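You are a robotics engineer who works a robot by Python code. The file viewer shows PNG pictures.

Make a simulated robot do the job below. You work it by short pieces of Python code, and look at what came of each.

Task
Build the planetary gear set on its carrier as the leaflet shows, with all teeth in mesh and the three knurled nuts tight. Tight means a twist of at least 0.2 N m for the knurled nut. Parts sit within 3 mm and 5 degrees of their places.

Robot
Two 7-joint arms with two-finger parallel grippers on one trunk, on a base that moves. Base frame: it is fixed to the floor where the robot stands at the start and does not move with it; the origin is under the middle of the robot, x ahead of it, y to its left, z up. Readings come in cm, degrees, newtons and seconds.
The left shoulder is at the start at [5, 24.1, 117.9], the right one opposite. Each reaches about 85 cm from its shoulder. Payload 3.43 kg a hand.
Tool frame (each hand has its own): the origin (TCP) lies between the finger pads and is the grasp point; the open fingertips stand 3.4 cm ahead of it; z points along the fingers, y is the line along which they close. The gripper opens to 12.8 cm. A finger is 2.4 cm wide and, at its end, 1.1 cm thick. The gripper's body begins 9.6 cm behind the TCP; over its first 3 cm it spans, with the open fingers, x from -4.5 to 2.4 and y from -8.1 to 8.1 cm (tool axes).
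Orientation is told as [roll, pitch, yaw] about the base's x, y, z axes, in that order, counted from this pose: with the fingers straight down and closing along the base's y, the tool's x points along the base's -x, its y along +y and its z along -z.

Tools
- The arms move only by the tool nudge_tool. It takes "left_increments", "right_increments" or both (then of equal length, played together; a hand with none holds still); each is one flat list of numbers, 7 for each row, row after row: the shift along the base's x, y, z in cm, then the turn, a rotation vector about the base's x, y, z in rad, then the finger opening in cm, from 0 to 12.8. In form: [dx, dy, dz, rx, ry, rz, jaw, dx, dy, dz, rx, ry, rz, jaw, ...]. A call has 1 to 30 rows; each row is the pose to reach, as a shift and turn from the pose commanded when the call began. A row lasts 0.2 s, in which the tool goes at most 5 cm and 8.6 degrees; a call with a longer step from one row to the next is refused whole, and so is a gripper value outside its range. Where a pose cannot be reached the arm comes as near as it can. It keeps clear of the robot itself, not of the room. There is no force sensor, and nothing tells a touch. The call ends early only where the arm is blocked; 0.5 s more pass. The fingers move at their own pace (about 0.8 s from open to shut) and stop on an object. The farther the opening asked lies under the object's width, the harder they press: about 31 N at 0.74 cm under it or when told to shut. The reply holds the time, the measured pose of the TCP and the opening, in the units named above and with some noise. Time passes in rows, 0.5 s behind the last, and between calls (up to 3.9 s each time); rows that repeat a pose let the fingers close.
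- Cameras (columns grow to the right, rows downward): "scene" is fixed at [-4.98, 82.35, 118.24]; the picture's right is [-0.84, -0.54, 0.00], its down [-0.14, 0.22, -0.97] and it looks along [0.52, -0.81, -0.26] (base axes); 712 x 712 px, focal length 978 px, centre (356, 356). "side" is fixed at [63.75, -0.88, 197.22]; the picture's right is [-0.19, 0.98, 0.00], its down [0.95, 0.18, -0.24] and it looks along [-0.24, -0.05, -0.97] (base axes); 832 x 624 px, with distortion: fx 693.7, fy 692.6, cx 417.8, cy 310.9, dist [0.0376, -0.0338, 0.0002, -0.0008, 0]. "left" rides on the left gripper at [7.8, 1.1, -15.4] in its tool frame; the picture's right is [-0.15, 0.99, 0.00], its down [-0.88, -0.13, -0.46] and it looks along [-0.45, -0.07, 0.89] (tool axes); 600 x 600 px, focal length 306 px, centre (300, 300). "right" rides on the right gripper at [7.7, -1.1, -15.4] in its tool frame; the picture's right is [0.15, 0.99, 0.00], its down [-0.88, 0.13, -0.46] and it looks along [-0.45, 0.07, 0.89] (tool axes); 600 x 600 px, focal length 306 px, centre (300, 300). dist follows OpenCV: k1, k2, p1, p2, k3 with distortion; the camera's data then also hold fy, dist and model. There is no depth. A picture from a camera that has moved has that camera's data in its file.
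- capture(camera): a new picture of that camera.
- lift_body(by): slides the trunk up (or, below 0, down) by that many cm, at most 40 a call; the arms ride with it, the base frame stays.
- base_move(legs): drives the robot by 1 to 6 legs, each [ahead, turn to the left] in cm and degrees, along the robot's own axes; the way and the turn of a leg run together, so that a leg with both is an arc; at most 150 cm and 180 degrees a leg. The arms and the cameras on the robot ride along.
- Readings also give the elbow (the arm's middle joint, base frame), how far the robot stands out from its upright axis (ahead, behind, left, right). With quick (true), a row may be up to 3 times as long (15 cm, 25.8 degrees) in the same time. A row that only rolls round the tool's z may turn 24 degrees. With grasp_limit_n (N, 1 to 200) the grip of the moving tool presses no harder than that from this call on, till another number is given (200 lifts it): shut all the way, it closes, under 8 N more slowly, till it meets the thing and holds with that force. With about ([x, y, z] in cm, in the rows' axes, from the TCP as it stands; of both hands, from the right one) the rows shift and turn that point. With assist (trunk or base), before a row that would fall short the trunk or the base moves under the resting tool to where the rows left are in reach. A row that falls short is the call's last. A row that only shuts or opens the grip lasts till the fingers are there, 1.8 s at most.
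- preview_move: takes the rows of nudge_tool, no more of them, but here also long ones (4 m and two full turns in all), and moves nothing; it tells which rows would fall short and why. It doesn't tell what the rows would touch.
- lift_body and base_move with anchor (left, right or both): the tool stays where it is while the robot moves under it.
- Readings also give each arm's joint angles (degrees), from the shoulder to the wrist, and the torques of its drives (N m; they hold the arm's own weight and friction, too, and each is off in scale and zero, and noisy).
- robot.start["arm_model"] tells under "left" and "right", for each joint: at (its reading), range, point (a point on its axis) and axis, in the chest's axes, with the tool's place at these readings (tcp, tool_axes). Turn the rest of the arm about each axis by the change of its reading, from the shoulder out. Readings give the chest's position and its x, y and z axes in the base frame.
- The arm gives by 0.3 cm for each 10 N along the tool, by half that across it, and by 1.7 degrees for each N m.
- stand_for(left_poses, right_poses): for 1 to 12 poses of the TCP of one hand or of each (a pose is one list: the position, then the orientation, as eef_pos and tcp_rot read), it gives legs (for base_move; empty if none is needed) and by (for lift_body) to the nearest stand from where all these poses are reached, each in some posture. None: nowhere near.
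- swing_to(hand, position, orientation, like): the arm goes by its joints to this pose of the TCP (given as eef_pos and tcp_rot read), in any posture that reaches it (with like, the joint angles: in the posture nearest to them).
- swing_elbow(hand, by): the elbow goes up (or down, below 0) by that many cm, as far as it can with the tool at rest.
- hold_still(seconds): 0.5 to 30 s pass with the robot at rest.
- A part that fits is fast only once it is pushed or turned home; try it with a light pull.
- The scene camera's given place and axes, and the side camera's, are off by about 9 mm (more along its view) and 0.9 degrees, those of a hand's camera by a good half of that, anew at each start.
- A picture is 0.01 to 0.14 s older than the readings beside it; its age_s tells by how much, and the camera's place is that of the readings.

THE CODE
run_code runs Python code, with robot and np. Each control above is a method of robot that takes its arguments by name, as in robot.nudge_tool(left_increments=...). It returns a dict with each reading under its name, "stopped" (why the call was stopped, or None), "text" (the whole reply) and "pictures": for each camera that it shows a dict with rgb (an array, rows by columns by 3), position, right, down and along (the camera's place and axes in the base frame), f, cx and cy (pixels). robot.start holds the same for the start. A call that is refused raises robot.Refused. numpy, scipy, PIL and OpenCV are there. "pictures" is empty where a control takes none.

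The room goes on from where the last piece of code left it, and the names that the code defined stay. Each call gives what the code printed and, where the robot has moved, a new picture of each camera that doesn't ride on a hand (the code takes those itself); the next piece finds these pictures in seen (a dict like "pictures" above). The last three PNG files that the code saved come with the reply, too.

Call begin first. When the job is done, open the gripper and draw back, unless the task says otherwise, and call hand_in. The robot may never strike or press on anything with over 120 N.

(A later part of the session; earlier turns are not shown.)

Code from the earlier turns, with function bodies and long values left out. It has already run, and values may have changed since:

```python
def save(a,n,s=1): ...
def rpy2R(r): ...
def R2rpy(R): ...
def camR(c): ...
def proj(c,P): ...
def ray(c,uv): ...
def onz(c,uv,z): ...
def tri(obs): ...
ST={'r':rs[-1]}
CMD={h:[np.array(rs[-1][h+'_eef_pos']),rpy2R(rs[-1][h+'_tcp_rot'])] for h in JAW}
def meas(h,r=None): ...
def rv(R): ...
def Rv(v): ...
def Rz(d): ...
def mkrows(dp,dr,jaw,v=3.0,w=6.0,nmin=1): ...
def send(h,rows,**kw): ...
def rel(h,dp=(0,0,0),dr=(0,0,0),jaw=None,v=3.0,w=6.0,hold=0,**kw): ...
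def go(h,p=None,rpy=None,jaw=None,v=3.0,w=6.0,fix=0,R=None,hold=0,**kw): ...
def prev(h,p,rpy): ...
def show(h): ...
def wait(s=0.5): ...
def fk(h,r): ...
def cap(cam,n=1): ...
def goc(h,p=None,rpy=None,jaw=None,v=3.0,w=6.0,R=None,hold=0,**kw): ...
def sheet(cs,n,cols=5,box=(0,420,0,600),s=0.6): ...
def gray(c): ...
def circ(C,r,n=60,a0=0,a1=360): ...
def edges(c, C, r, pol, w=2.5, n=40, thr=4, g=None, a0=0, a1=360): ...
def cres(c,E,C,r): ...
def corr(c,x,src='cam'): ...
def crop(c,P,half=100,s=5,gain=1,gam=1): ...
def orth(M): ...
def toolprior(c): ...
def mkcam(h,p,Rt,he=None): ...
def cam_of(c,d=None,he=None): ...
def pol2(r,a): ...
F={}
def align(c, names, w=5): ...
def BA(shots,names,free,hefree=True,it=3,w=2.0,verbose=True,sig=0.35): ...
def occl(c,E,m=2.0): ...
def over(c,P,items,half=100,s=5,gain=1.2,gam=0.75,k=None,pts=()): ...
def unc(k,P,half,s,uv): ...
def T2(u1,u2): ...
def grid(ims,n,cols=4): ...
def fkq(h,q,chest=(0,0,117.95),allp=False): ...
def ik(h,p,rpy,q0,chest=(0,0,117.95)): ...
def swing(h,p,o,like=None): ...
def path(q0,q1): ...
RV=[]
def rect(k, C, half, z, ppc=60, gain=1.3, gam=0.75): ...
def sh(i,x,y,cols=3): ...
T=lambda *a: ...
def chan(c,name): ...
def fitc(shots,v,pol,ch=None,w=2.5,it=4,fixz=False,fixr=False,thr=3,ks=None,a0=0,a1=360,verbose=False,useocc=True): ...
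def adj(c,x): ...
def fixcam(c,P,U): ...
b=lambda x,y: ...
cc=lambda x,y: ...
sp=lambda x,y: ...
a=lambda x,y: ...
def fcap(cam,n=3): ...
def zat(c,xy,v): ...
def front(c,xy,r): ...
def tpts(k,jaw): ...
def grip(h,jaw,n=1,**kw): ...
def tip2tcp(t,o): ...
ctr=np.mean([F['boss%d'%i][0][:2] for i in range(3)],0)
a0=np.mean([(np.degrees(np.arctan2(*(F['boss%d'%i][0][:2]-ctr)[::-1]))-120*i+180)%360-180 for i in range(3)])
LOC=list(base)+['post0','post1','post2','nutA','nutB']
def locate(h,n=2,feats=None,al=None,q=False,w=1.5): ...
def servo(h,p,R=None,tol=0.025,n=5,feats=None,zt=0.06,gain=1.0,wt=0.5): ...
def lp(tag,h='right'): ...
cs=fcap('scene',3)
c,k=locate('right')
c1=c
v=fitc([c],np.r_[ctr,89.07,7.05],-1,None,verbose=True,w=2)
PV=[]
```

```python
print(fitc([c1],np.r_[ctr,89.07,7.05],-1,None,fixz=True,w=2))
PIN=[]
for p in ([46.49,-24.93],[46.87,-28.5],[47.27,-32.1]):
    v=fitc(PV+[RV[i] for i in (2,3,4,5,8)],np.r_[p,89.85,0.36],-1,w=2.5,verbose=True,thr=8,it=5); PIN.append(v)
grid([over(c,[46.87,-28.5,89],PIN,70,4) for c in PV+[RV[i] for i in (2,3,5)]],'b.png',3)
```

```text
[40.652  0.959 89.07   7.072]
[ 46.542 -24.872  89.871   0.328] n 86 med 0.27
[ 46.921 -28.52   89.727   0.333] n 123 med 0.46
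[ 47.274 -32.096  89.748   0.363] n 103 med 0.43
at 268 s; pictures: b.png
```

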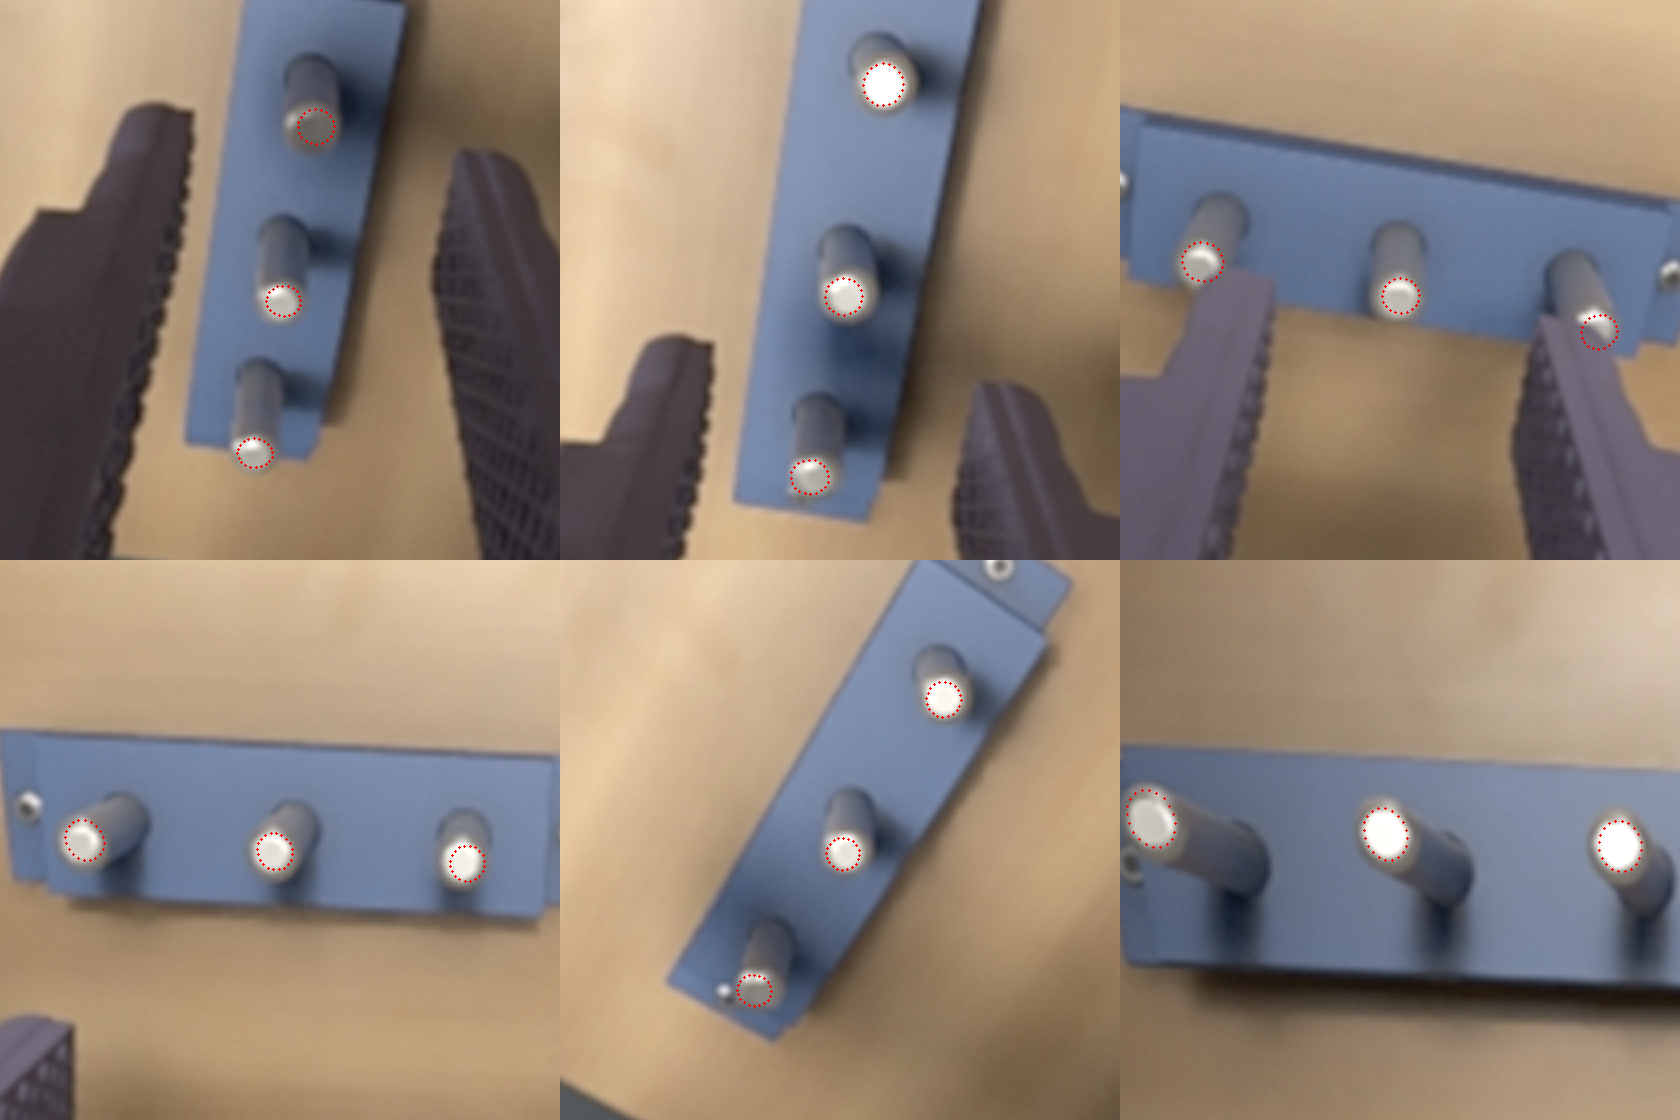

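```python
def see_rel(h,v,pol,ch=None,w=3,**kw):
    c=cap(h,2); k=cam_of(c); u=fitc([c],v,pol,ch,w=w,fixz=True,fixr=True,it=5,**kw); return c,k,u
def approach_pin(v):
    v=v.copy(); v[2]=89.85
    goc('right',np.r_[v[:2],96],[0,0,a0],jaw=2.2,v=2); goc('right',np.r_[v[:2],93.9],v=1); wait(0.5)
    c,k,u=see_rel('right',v,-1,thr=6); print('hover',u[:3]-k['p'],u[:3]-v[:3])
    assert np.linalg.norm(u[:2]-v[:2])<0.25
    goc('right',np.r_[v[:2],91.7],v=0.6); wait(0.5)
    c,k,u=see_rel('right',v,-1,thr=6); print('down',u[:3]-k['p'],u[:3]-v[:3],k['p'])
    return c,k,u
c,k,u=approach_pin(PIN[0])
save(over(c,u[:3],[u],50,8,1.5),'a.png')
```

```text
hover [-0.144 -0.034 -4.12 ] [ 0.015 -0.021  0.   ]
down [-0.127 -0.152 -1.869] [-0.026 -0.048  0.   ] [ 46.643 -24.768  91.719]
at 272 s; pictures: scene, side, a.png
```

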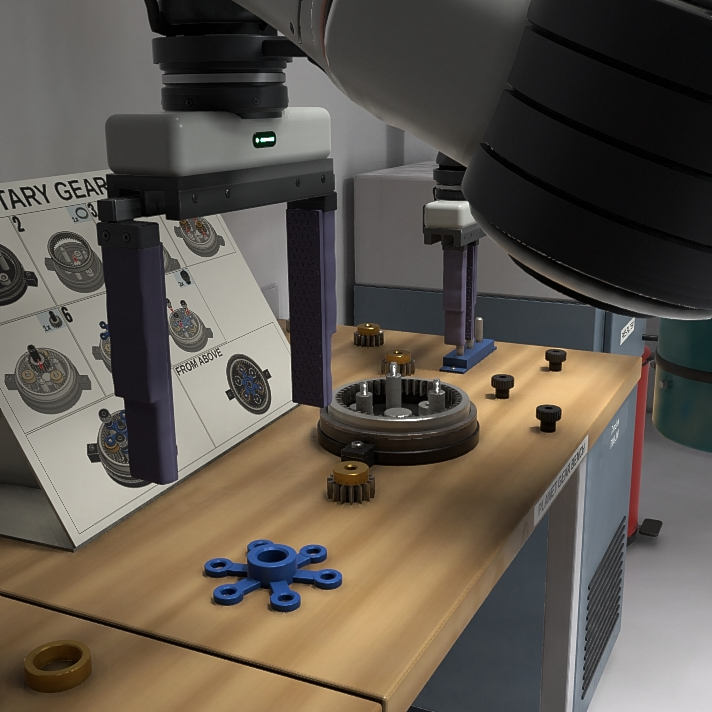

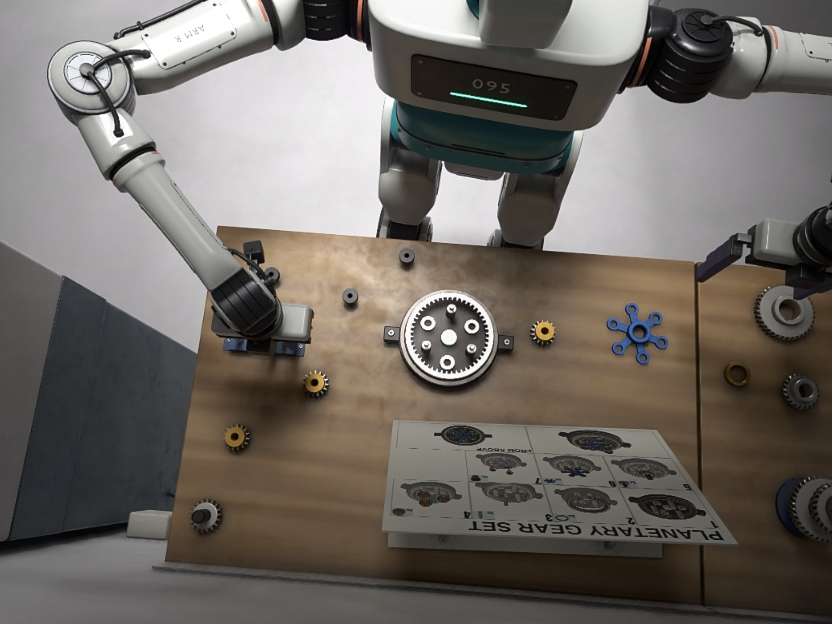

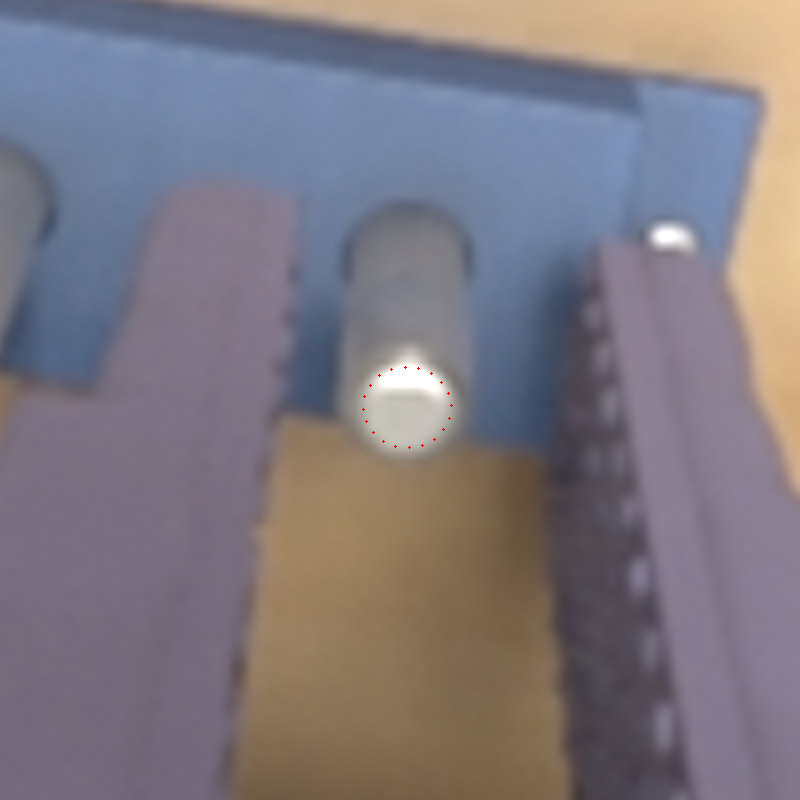

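```python
def centre_on(h,u,k,pol,ch=None,tol=0.06,n=4,**kw):
    for i in range(n):
        e=(u[:3]-k['p'])*[1,1,0]
        if np.linalg.norm(e)<tol: break
        assert np.linalg.norm(e)<0.6
        rel(h,e*0.8); wait(0.5); c,k,u=see_rel(h,u,pol,ch,w=2,**kw); print('  rel',u[:3]-k['p'])
    return k,u
k,u=centre_on('right',u,k,-1,thr=6)
pin_in=k['R'].T@(u[:3]-k['p'])
grip('right',1.3); grip('right',0.0); print(ST['r']['right_gripper_width'],pin_in)
cg=cap('right',2)
rel('right',[0,0,2.4],v=0.3); print(ST['r']['right_joint torques']); rel('right',[0,0,4],v=1); show('right')
goc('right',np.r_[ctr+[0,-4],98.5],v=2); wait(0.5)
c,k=locate('right'); cs=fcap('scene',6)
def pinpts(k,top,L,r=0.5):
    a=k['p']+k['R']@top; return [np.r_[a,0.33],np.r_[a+k['R'][:,2]*(L-0.15),r],np.r_[a+k['R'][:,2]*L,0.35]]
grid([over(cg,[*u[:3]],[],40,8,1.5),over(c,k['p']+k['R']@[0,0,3.5],pinpts(k,pin_in,4.5),40,8,1.5),over(cs,k['p']+k['R']@[0,0,4.5],pinpts(k,pin_in,4.5),32,10,1.2)],'a.png',3)
```

```text
rel [-0.024  0.043 -1.85 ]
0.83 [0.015 0.04  1.85 ]
[12.36, -2.11, 5.01, -1.13, 0.11, 0.08, -0.05]
right [46.66, -24.96, 98.04] [0.2, 0.1, 6.5] w 0.83 q [113.0, 48.4, -114.4, 101.5, -76.2, 80.5, -137.8] elb [25.33, -45.64, 126.22] chest [-0.14, -0.01, 118.26]
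loc [40.814 -3.329 98.512] [0.197 0.104 6.574] cmd [40.653 -3.05  98.5  ] n 178 med 0.13 d [ 0.024  0.053 -0.003]
at 281 s; pictures: scene, side, a.png
```

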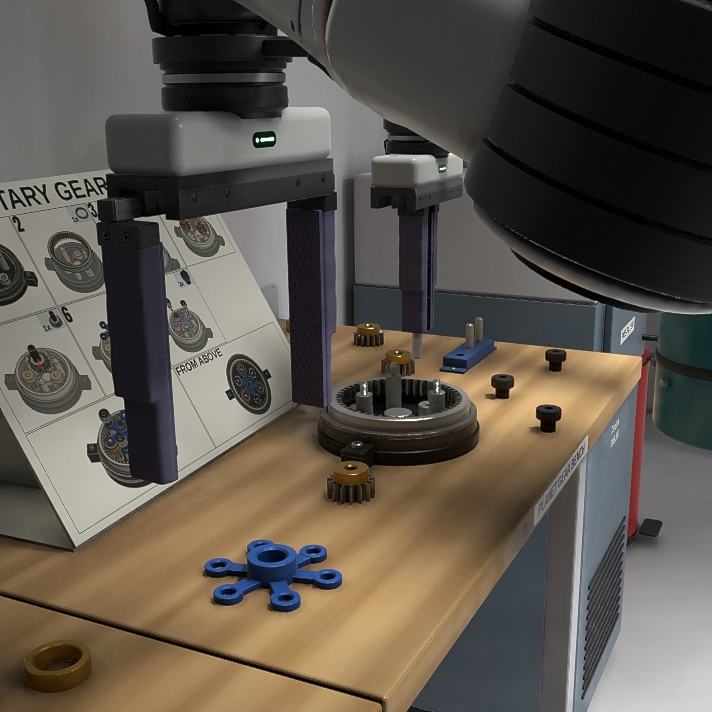

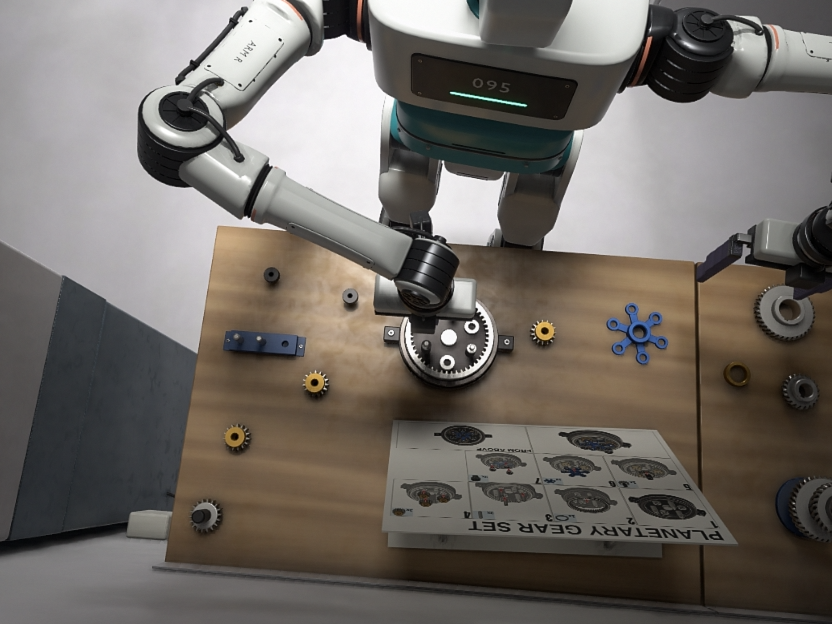

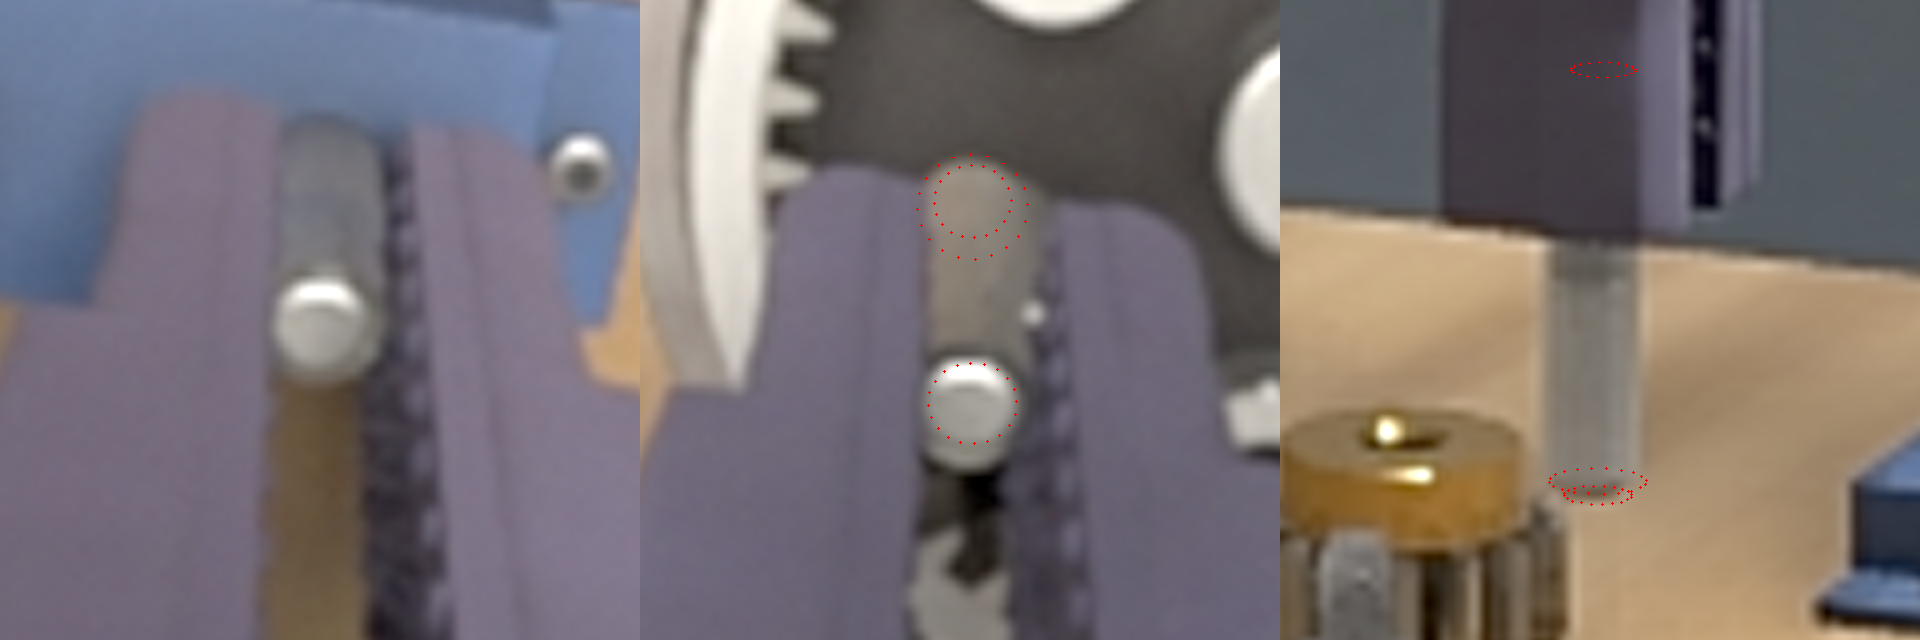

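```python
OFF={'right':np.zeros(3),'left':np.zeros(3)}
def step(h,tgt,tip,R=None,al=0.5,v=0.4,feats=None,upd=True,tag='',wt=0,aln=None):
    # aim tool point 'tip' at tgt, with the running mean offset taken out
    R=CMD[h][1] if R is None else R
    goc(h,np.array(tgt)-R@np.array(tip)-OFF[h],R=R,v=v)
    if wt: wait(wt)
    c,k=locate(h,n=1,feats=feats,q=True,al=aln); act=k['p']+k['R']@tip; o=act-(CMD[h][0]+CMD[h][1]@tip); e=act-tgt
    if upd: OFF[h]=OFF[h]*(1-al)+o*al
    print(tag,'z %.2f'%tgt[2],'act',act,'err',e,'rot',np.degrees(rv(k['R']@R.T)),'n',sum(len(E) for _,_,E in c['ob']),'tq',ST['r'][h+'_joint torques'][:4], 'w',ST['r'][h+'_gripper_width'])
    return c,k,e
BOSS=[pol2(4.135,a0+120*i) for i in range(3)]; BOSS=[(BOSS[i]+F['hole%d'%i][0][:2])/2 for i in range(3)]; print(BOSS)
def hover(h,xy,tip,zs,feats=None,tol=0.06,R=None,aln=None):
    OFF[h]=np.zeros(3)
    for i,z in enumerate(zs):
        c,k,e=step(h,np.r_[xy,z],tip,al=[0.5,0.6,0.45,0.35,0.3,0.3,0.3][min(i,6)],v=1.0 if i==0 else 0.4,feats=feats,wt=0.5,R=R,aln=aln)
    for i in range(4):
        if np.linalg.norm(e[:2])<tol: break
        c,k,e=step(h,np.r_[xy,zs[-1]+0.12*((i+1)%2)],tip,al=0.3,feats=feats,wt=0.5,aln=aln)
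    return c,k,e
tip=np.array([0.02,0.01,6.3])
LOCp=[n for n in LOC if n not in('boss2','hole2')]
goc('right',np.r_[BOSS[2],98.5],v=1.5)
c,k,e=hover('right',BOSS[2],tip,[89.5,88.6,88.2,87.9],LOCp)
cs=fcap('scene',3)
grid([over(c,k['p']+k['R']@[0,0,4.5],pinpts(k,[0.02,0.01,1.85],4.45)+['hole2','boss2'],40,8,1.5),over(cs,k['p']+k['R']@[0,0,5.5],pinpts(k,pin_in,4.45),32,10,1.2)],'a.png',2)
```

```text
[array([44.763,  1.416]), array([38.199,  4.273]), array([39.004, -2.836])]
 z 89.50 act [39.077 -2.814 89.628] err [0.072 0.021 0.128] rot [0.16  0.067 0.108] n 117 tq [12.36, 1.55, 4.85, -1.4] w 0.83
 z 88.60 act [38.938 -2.884 88.585] err [-0.067 -0.049 -0.015] rot [0.181 0.094 0.118] n 114 tq [12.94, 1.02, 4.88, -1.25] w 0.83
 z 88.20 act [39.029 -2.817 88.154] err [ 0.024  0.018 -0.046] rot [0.199 0.109 0.13 ] n 114 tq [12.95, 1.61, 4.7, -1.16] w 0.83
 z 87.90 act [39.02  -2.825 87.947] err [0.015 0.011 0.047] rot [0.207 0.064 0.102] n 113 tq [12.69, 0.77, 4.8, -1.37] w 0.83
at 287 s; pictures: scene, side, a.png
```

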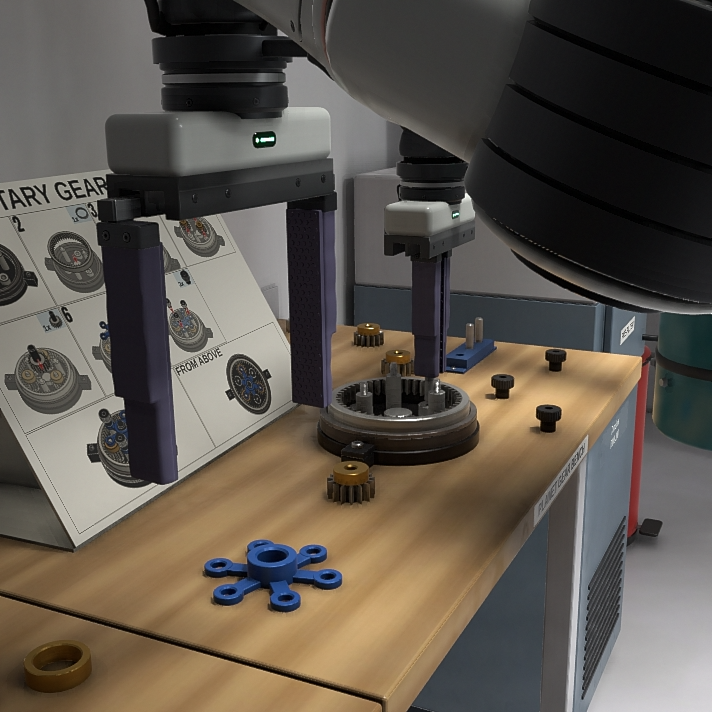

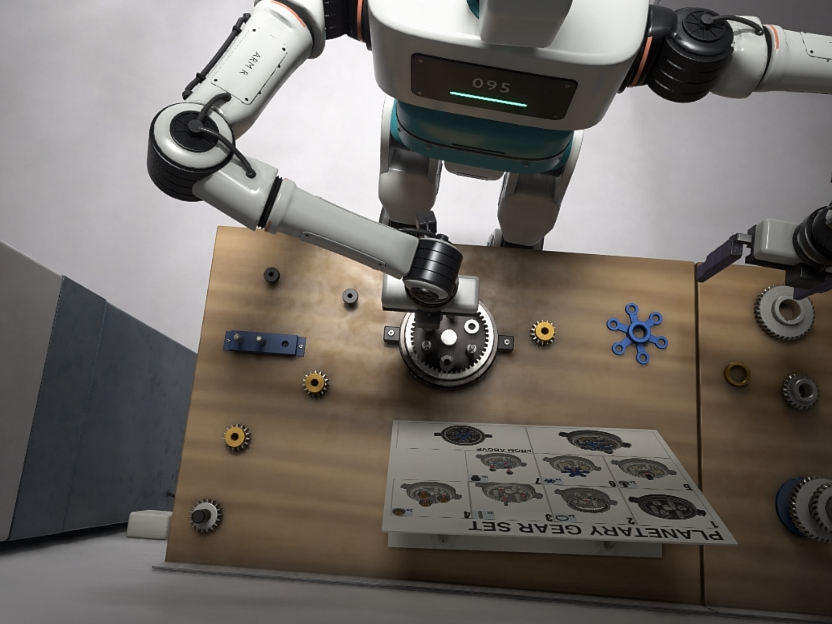

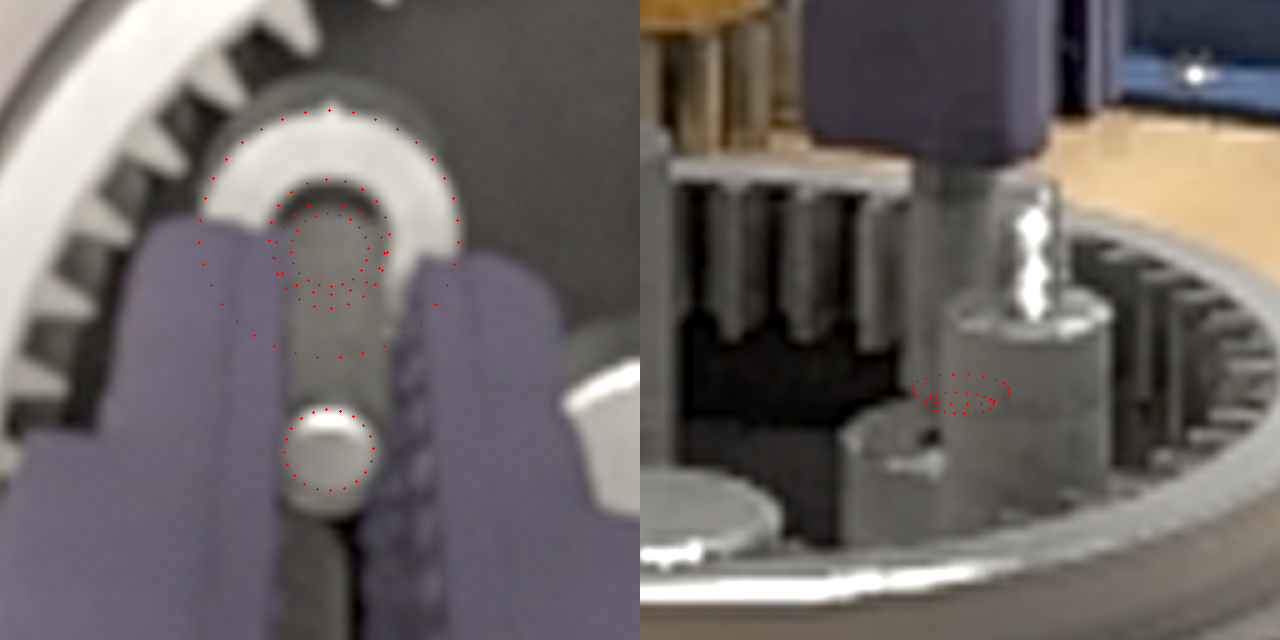

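```python
def descend(h,xy,tip,zs,feats=None,lim=0.2,v=0.15,aln=None):
    for z in zs:
        c,k,e=step(h,np.r_[xy,z],tip,v=v,feats=feats,upd=False,aln=aln)
        if e[2]>lim: print('blocked'); break
    return c,k,e
c,k,e=descend('right',BOSS[2],tip,[87.6,87.4,87.2,87.0,86.8,86.6,86.4,86.2,86.05],LOCp)
cs=fcap('scene',3)
grid([over(c,k['p']+k['R']@[0,0,4.5],pinpts(k,[0.02,0.01,1.85],4.45)[:1]+['hole2','boss2'],40,8,1.5),over(cs,k['p']+k['R']@[0,0,4.5],pinpts(k,pin_in,4.45),32,10,1.2)],'a.png',2)
```

```text
z 87.60 act [38.942 -2.865 87.602] err [-0.063 -0.029  0.002] rot [0.181 0.129 0.058] n 113 tq [11.95, 0.71, 4.77, -0.75] w 0.83
 z 87.40 act [38.944 -2.841 87.384] err [-0.06  -0.006 -0.016] rot [0.079 0.234 0.128] n 113 tq [12.4, 0.64, 4.89, -1.7] w 0.83
 z 87.20 act [38.949 -2.828 87.139] err [-0.055  0.008 -0.061] rot [0.027 0.356 0.108] n 112 tq [12.48, 0.52, 4.68, -2.15] w 0.83
 z 87.00 act [38.947 -2.83  86.931] err [-0.057  0.005 -0.069] rot [0.171 0.118 0.112] n 113 tq [12.53, 1.67, 4.84, -1.05] w 0.83
 z 86.80 act [38.95  -2.857 86.685] err [-0.055 -0.022 -0.115] rot [0.289 0.143 0.049] n 112 tq [12.69, 0.83, 4.37, -1.14] w 0.83
 z 86.60 act [38.935 -2.868 86.587] err [-0.07  -0.032 -0.013] rot [0.2   0.12  0.099] n 113 tq [12.3, 0.83, 4.82, -1.29] w 0.83
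 z 86.40 act [38.951 -2.85  86.408] err [-0.053 -0.014  0.008] rot [0.137 0.209 0.1  ] n 112 tq [11.86, 0.51, 4.69, -1.42] w 0.83
 z 86.20 act [38.952 -2.845 86.408] err [-0.052 -0.01   0.208] rot [-0.016  0.295  0.103] n 113 tq [10.85, -0.03, 3.79, -1.8] w 0.83
blocked
at 292 s; pictures: scene, side, a.png
```

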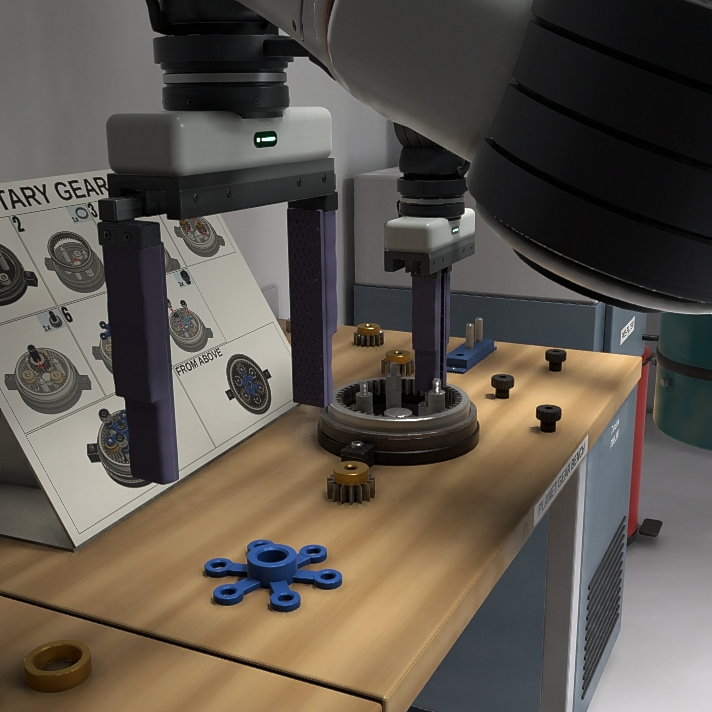

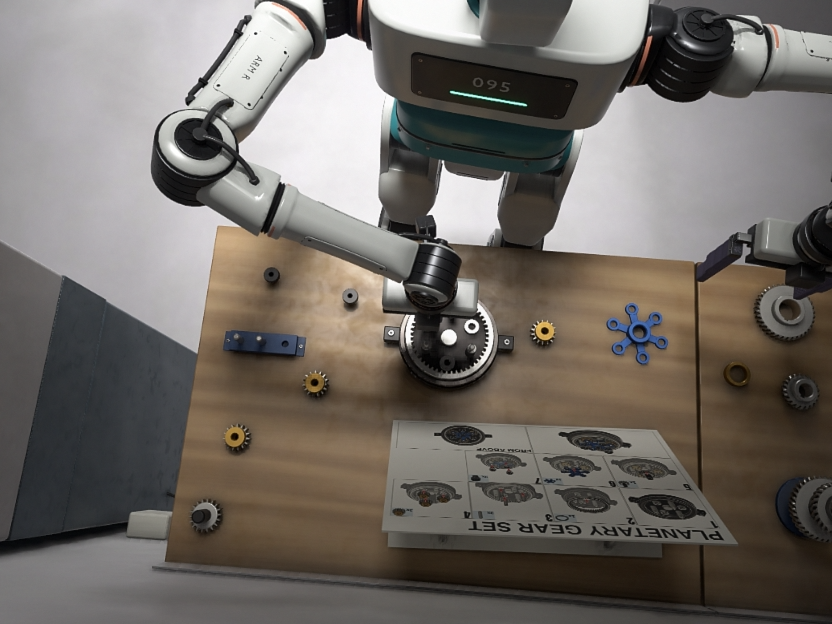

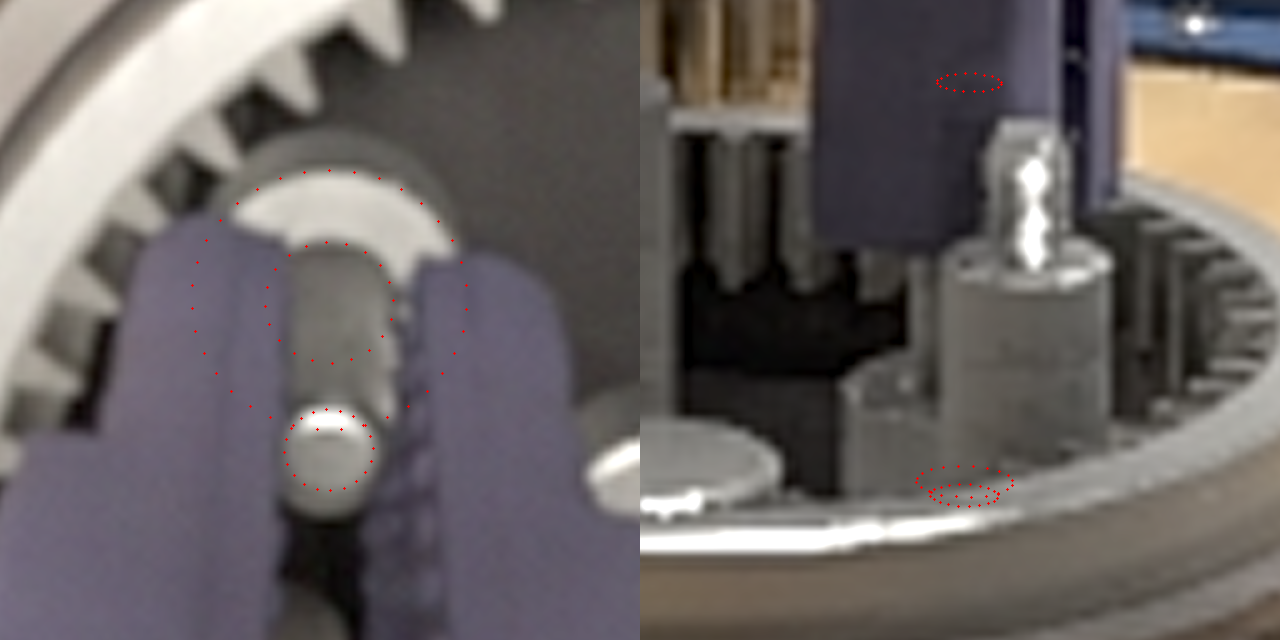

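```python
c,k,e=step('right',np.r_[BOSS[2]+[-0.05,-0.01],85.95],tip,v=0.1,feats=LOCp,upd=False)
c,k,e=step('right',np.r_[BOSS[2]+[-0.05,-0.01],86.4],tip,v=0.2,feats=LOCp,upd=False)
grip('right',1.8); rel('right',[0,0,5.5],v=0.8); wait(0.5)
c,k=locate('right',feats=LOCp); cs=fcap('scene',3)
u=fitc([c],np.r_[BOSS[2],90.86,0.33],-1,fixz=True,fixr=True,verbose=True)
grid([over(c,np.r_[BOSS[2],89],[u,'boss2'],40,8,1.2),over(cs,np.r_[BOSS[2],89],[u],32,10,1.2)],'a.png',2)
goc('right',[45,-20,98],v=2.5)
def pick_pin(v):
    c,k,u=approach_pin(v); k,u=centre_on('right',u,k,-1,thr=6)
    pin_in=k['R'].T@(u[:3]-k['p']); grip('right',1.3); grip('right',0.0); print(ST['r']['right_gripper_width'],pin_in)
    rel('right',[0,0,2.4],v=0.3); rel('right',[0,0,4.4],v=1); show('right'); return pin_in
pin_in=pick_pin(PIN[1])
goc('right',np.r_[BOSS[0]+[0,-3],99.5],v=2); goc('right',np.r_[BOSS[0],99],v=1.5); wait(0.5)
LOCp=[n for n in LOC if n not in('boss0','hole0','hole2')]
c,k=locate('right',feats=LOCp); cs=fcap('scene',4)
grid([over(c,k['p']+k['R']@[0,0,3.5],pinpts(k,pin_in*[1,0,1],4.45),40,8,1.5),over(cs,k['p']+k['R']@[0,0,4.5],pinpts(k,pin_in*[1,0,1],4.45),32,10,1.2)],'b.png',2)
```

```text
z 85.95 act [38.955 -2.827 86.39 ] err [0.001 0.019 0.44 ] rot [0.016 0.026 0.111] n 113 tq [10.57, 1.53, 2.75, -1.06] w 0.83
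 z 86.40 act [38.95  -2.853 86.414] err [-0.005 -0.008  0.014] rot [0.222 0.055 0.093] n 112 tq [12.12, 0.99, 4.13, -1.63] w 0.83
loc [38.988 -2.987 98.216] [0.198 0.084 6.542] cmd [38.963 -2.847 98.149] n 123 med 0.18 d [ 0.043 -0.033 -0.051]
[39.026 -2.842 90.86   0.33 ] n 16 med 0.19
hover [-0.059  0.033 -4.16 ] [-0.075  0.009  0.   ]
down [ 0.048  0.142 -1.829] [-0.047  0.003  0.   ] [ 46.827 -28.659  91.679]
  rel [ 0.005 -0.006 -1.798]
0.87 [-0.    -0.004  1.798]
right [47.0, -28.31, 98.52] [0.0, -0.2, 6.6] w 0.87 q [113.6, 52.1, -115.1, 99.7, -77.0, 81.7, -143.0] elb [24.12, -47.57, 126.24] chest [-0.03, -0.13, 118.66]
loc [44.758  1.432 98.994] [ 0.186 -0.166  6.453] cmd [44.763  1.416 99.   ] n 170 med 0.10 d [-0.047 -0.01  -0.028]
at 314 s; pictures: scene, side, a.png, b.png
```

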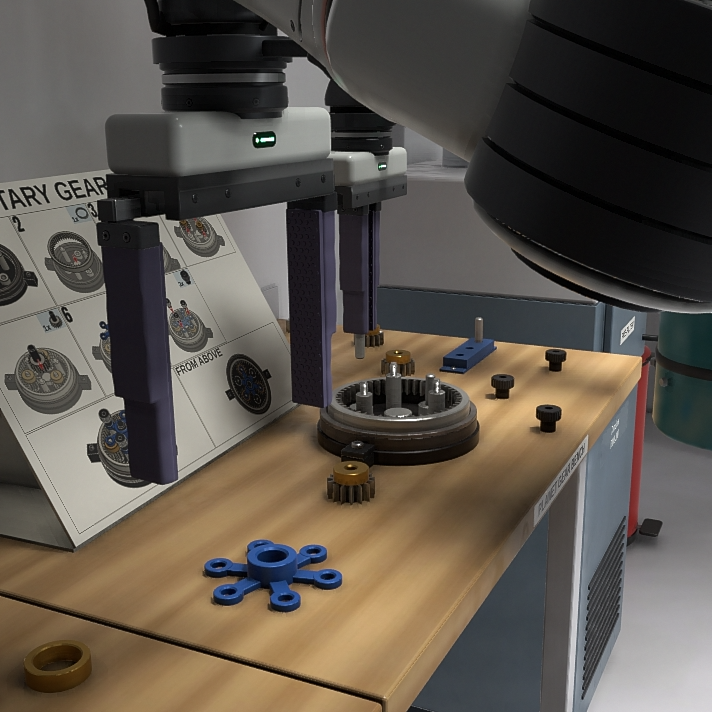

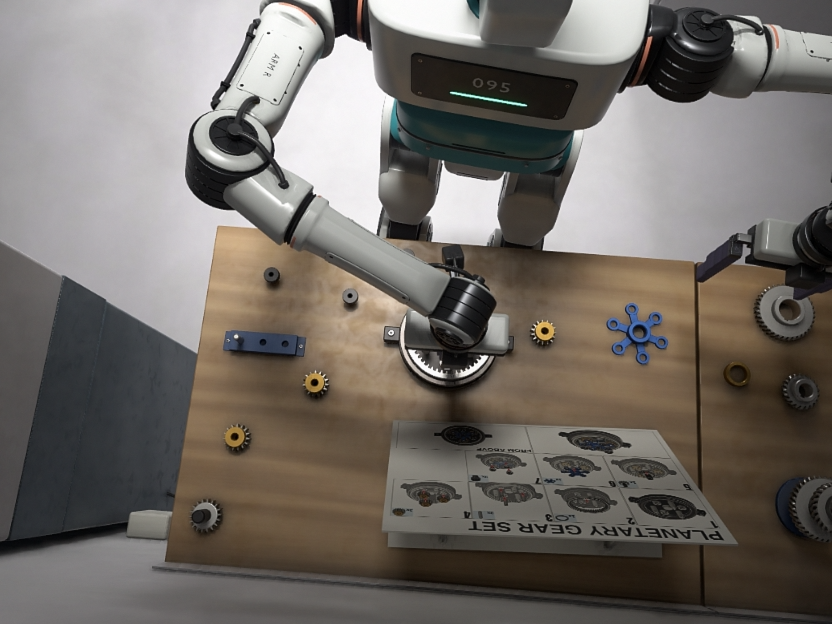

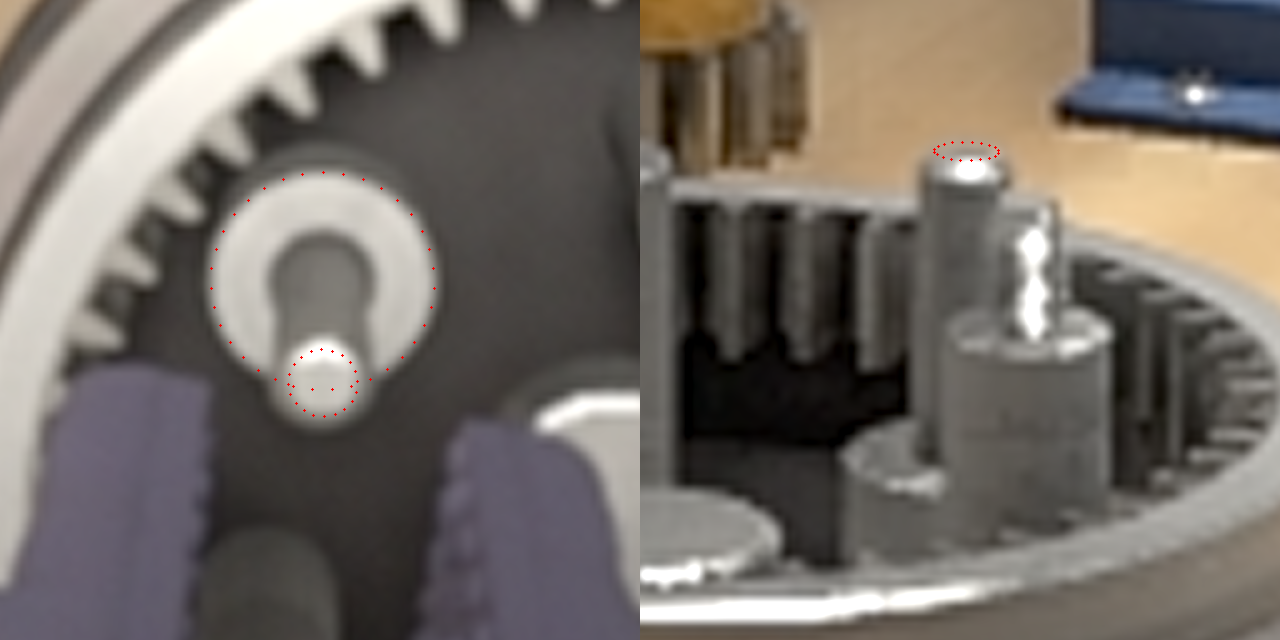

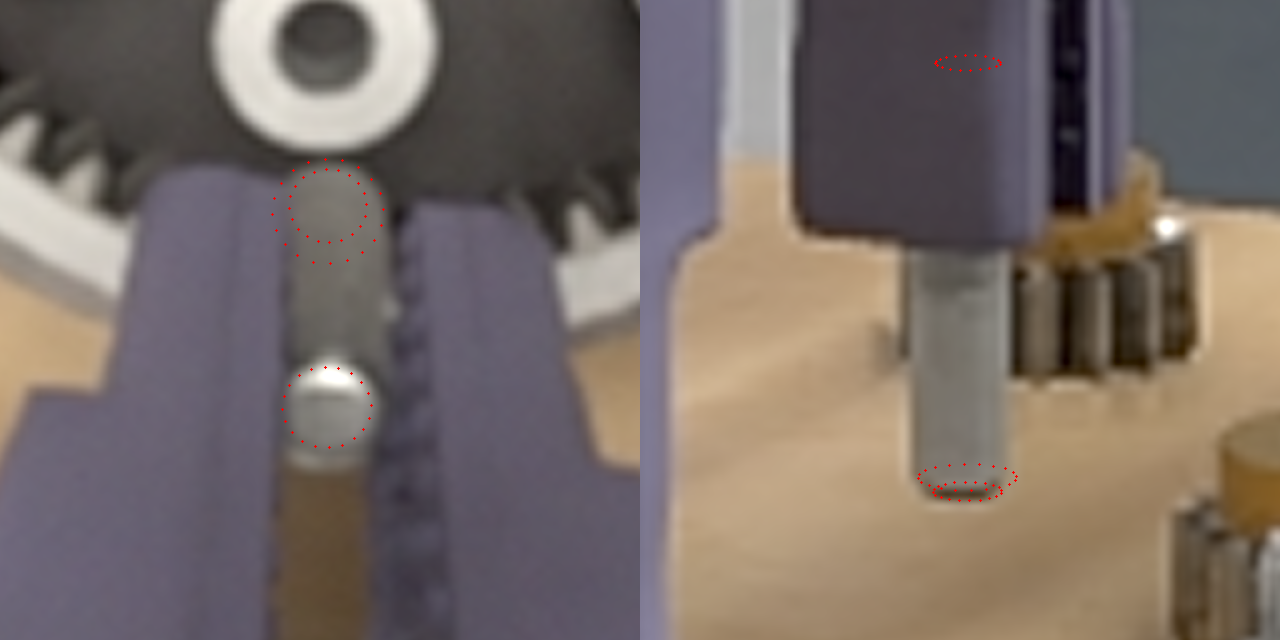

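```python
def put_pin(i,pin_in,feats):
    tip=np.array([pin_in[0]-0.05,0,pin_in[2]+4.45])
    c,k,e=hover('right',BOSS[i],tip,[89.5,88.6,88.2,87.9],feats)
    c,k,e=descend('right',BOSS[i],tip,[87.6,87.35,87.1,86.8,86.5,86.25,86.0],feats,lim=0.3)
    zt=(k['p']+k['R']@tip)[2]
    if zt<86.55:
        step('right',np.r_[BOSS[i],86.4],tip,v=0.2,feats=feats,upd=False)
        grip('right',1.8); rel('right',[0,0,5.5],v=0.8); wait(0.5)
    c,k=locate('right',feats=feats); cs=fcap('scene',3); u=np.r_[BOSS[i],90.86,0.33]
    grid([over(c,np.r_[BOSS[i],89],[u,'boss%d'%i],40,8,1.2),over(cs,np.r_[BOSS[i],89],[u],32,10,1.2)],'a.png',2)
    return zt<86.55
ok=put_pin(0,pin_in,LOCp)
if ok:
    goc('right',[45,-20,98],v=2.5); pin_in=pick_pin(PIN[2])
    goc('right',np.r_[ctr+[0,-5],99.5],v=2); goc('right',np.r_[BOSS[1],99],v=1.5); wait(0.5)
    LOCp=[n for n in LOC if n not in('boss1','hole0','hole2','hole1')]
    c,k=locate('right',feats=LOCp); cs=fcap('scene',4)
    grid([over(c,k['p']+k['R']@[0,0,3.5],pinpts(k,pin_in*[1,0,1]-[0.05,0,0],4.45),40,8,1.5),over(cs,k['p']+k['R']@[0,0,4.5],pinpts(k,pin_in*[1,0,1]-[0.05,0,0],4.45),32,10,1.2)],'b.png',2)
```

```text
z 89.50 act [44.766  1.453 89.513] err [0.004 0.037 0.013] rot [ 0.218 -0.183 -0.027] n 170 tq [13.57, 2.52, 4.84, -1.53] w 0.87
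 z 88.60 act [44.743  1.436 88.588] err [-0.02   0.02  -0.012] rot [ 0.2   -0.178 -0.025] n 168 tq [14.26, 1.96, 4.78, -1.64] w 0.87
 z 88.20 act [44.745  1.439 88.175] err [-0.017  0.022 -0.025] rot [ 0.207 -0.147 -0.037] n 169 tq [13.95, 2.03, 4.75, -1.46] w 0.87
 z 87.90 act [44.683  1.373 87.875] err [-0.079 -0.044 -0.025] rot [ 0.198 -0.152 -0.057] n 165 tq [13.62, 1.78, 4.59, -1.41] w 0.87
 z 88.02 act [44.775  1.434 87.958] err [ 0.012  0.018 -0.062] rot [ 0.233 -0.152 -0.022] n 168 tq [14.23, 1.34, 4.64, -1.54] w 0.87
 z 87.60 act [44.823  1.326 87.661] err [ 0.061 -0.09   0.061] rot [ 0.223 -0.189 -0.057] n 167 tq [13.54, 1.1, 4.7, -1.82] w 0.87
 z 87.35 act [44.764  1.399 87.314] err [ 0.001 -0.018 -0.036] rot [ 0.156 -0.148 -0.015] n 167 tq [14.09, 2.19, 4.66, -1.15] w 0.87
 z 87.10 act [44.77   1.389 87.032] err [ 0.007 -0.027 -0.068] rot [ 0.175 -0.131 -0.019] n 166 tq [13.34, 0.87, 4.57, -1.93] w 0.87
 z 86.80 act [44.77   1.418 86.749] err [ 0.008  0.002 -0.051] rot [0.165 0.025 0.025] n 168 tq [14.08, 1.16, 4.83, -2.01] w 0.87
 z 86.50 act [44.765  1.415 86.446] err [ 0.003 -0.002 -0.054] rot [0.182 0.013 0.004] n 166 tq [13.96, 1.41, 4.55, -2.35] w 0.87
 z 86.25 act [44.77   1.389 86.369] err [ 0.008 -0.027  0.119] rot [ 0.28  -0.033 -0.019] n 164 tq [12.68, 2.34, 3.8, -1.89] w 0.87
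 z 86.00 act [44.771  1.392 86.368] err [ 0.009 -0.025  0.368] rot [ 0.251  0.01  -0.037] n 163 tq [11.74, 0.63, 3.44, -1.97] w 0.87
blocked
 z 86.40 act [44.768  1.393 86.383] err [ 0.006 -0.023 -0.017] rot [ 0.37   0.011 -0.   ] n 164 tq [14.77, 3.38, 4.59, -1.6] w 0.87
loc [44.738  1.216 98.11 ] [-0.077 -0.32   6.452] cmd [44.755  1.381 98.187] n 171 med 0.11 d [-0.074 -0.091 -0.042]
hover [-0.125 -0.04  -4.043] [0.076 0.014 0.   ]
down [-0.092 -0.011 -1.751] [-0.066 -0.03   0.   ] [ 47.299 -32.115  91.601]
  rel [ 0.017  0.056 -1.822]
0.83 [-0.022  0.055  1.822]
right [47.18, -32.11, 98.6] [0.0, 0.0, 6.5] w 0.83 q [114.6, 56.1, -116.6, 97.9, -77.4, 82.7, -148.6] elb [22.47, -48.65, 125.66] chest [-0.01, 0.07, 118.56]
loc [38.209  4.371 98.931] [0.003 0.048 6.499] cmd [38.199  4.273 99.   ] n 123 med 0.19 d [-0.057  0.011 -0.061]
at 348 s; pictures: scene, side, a.png, b.png
```

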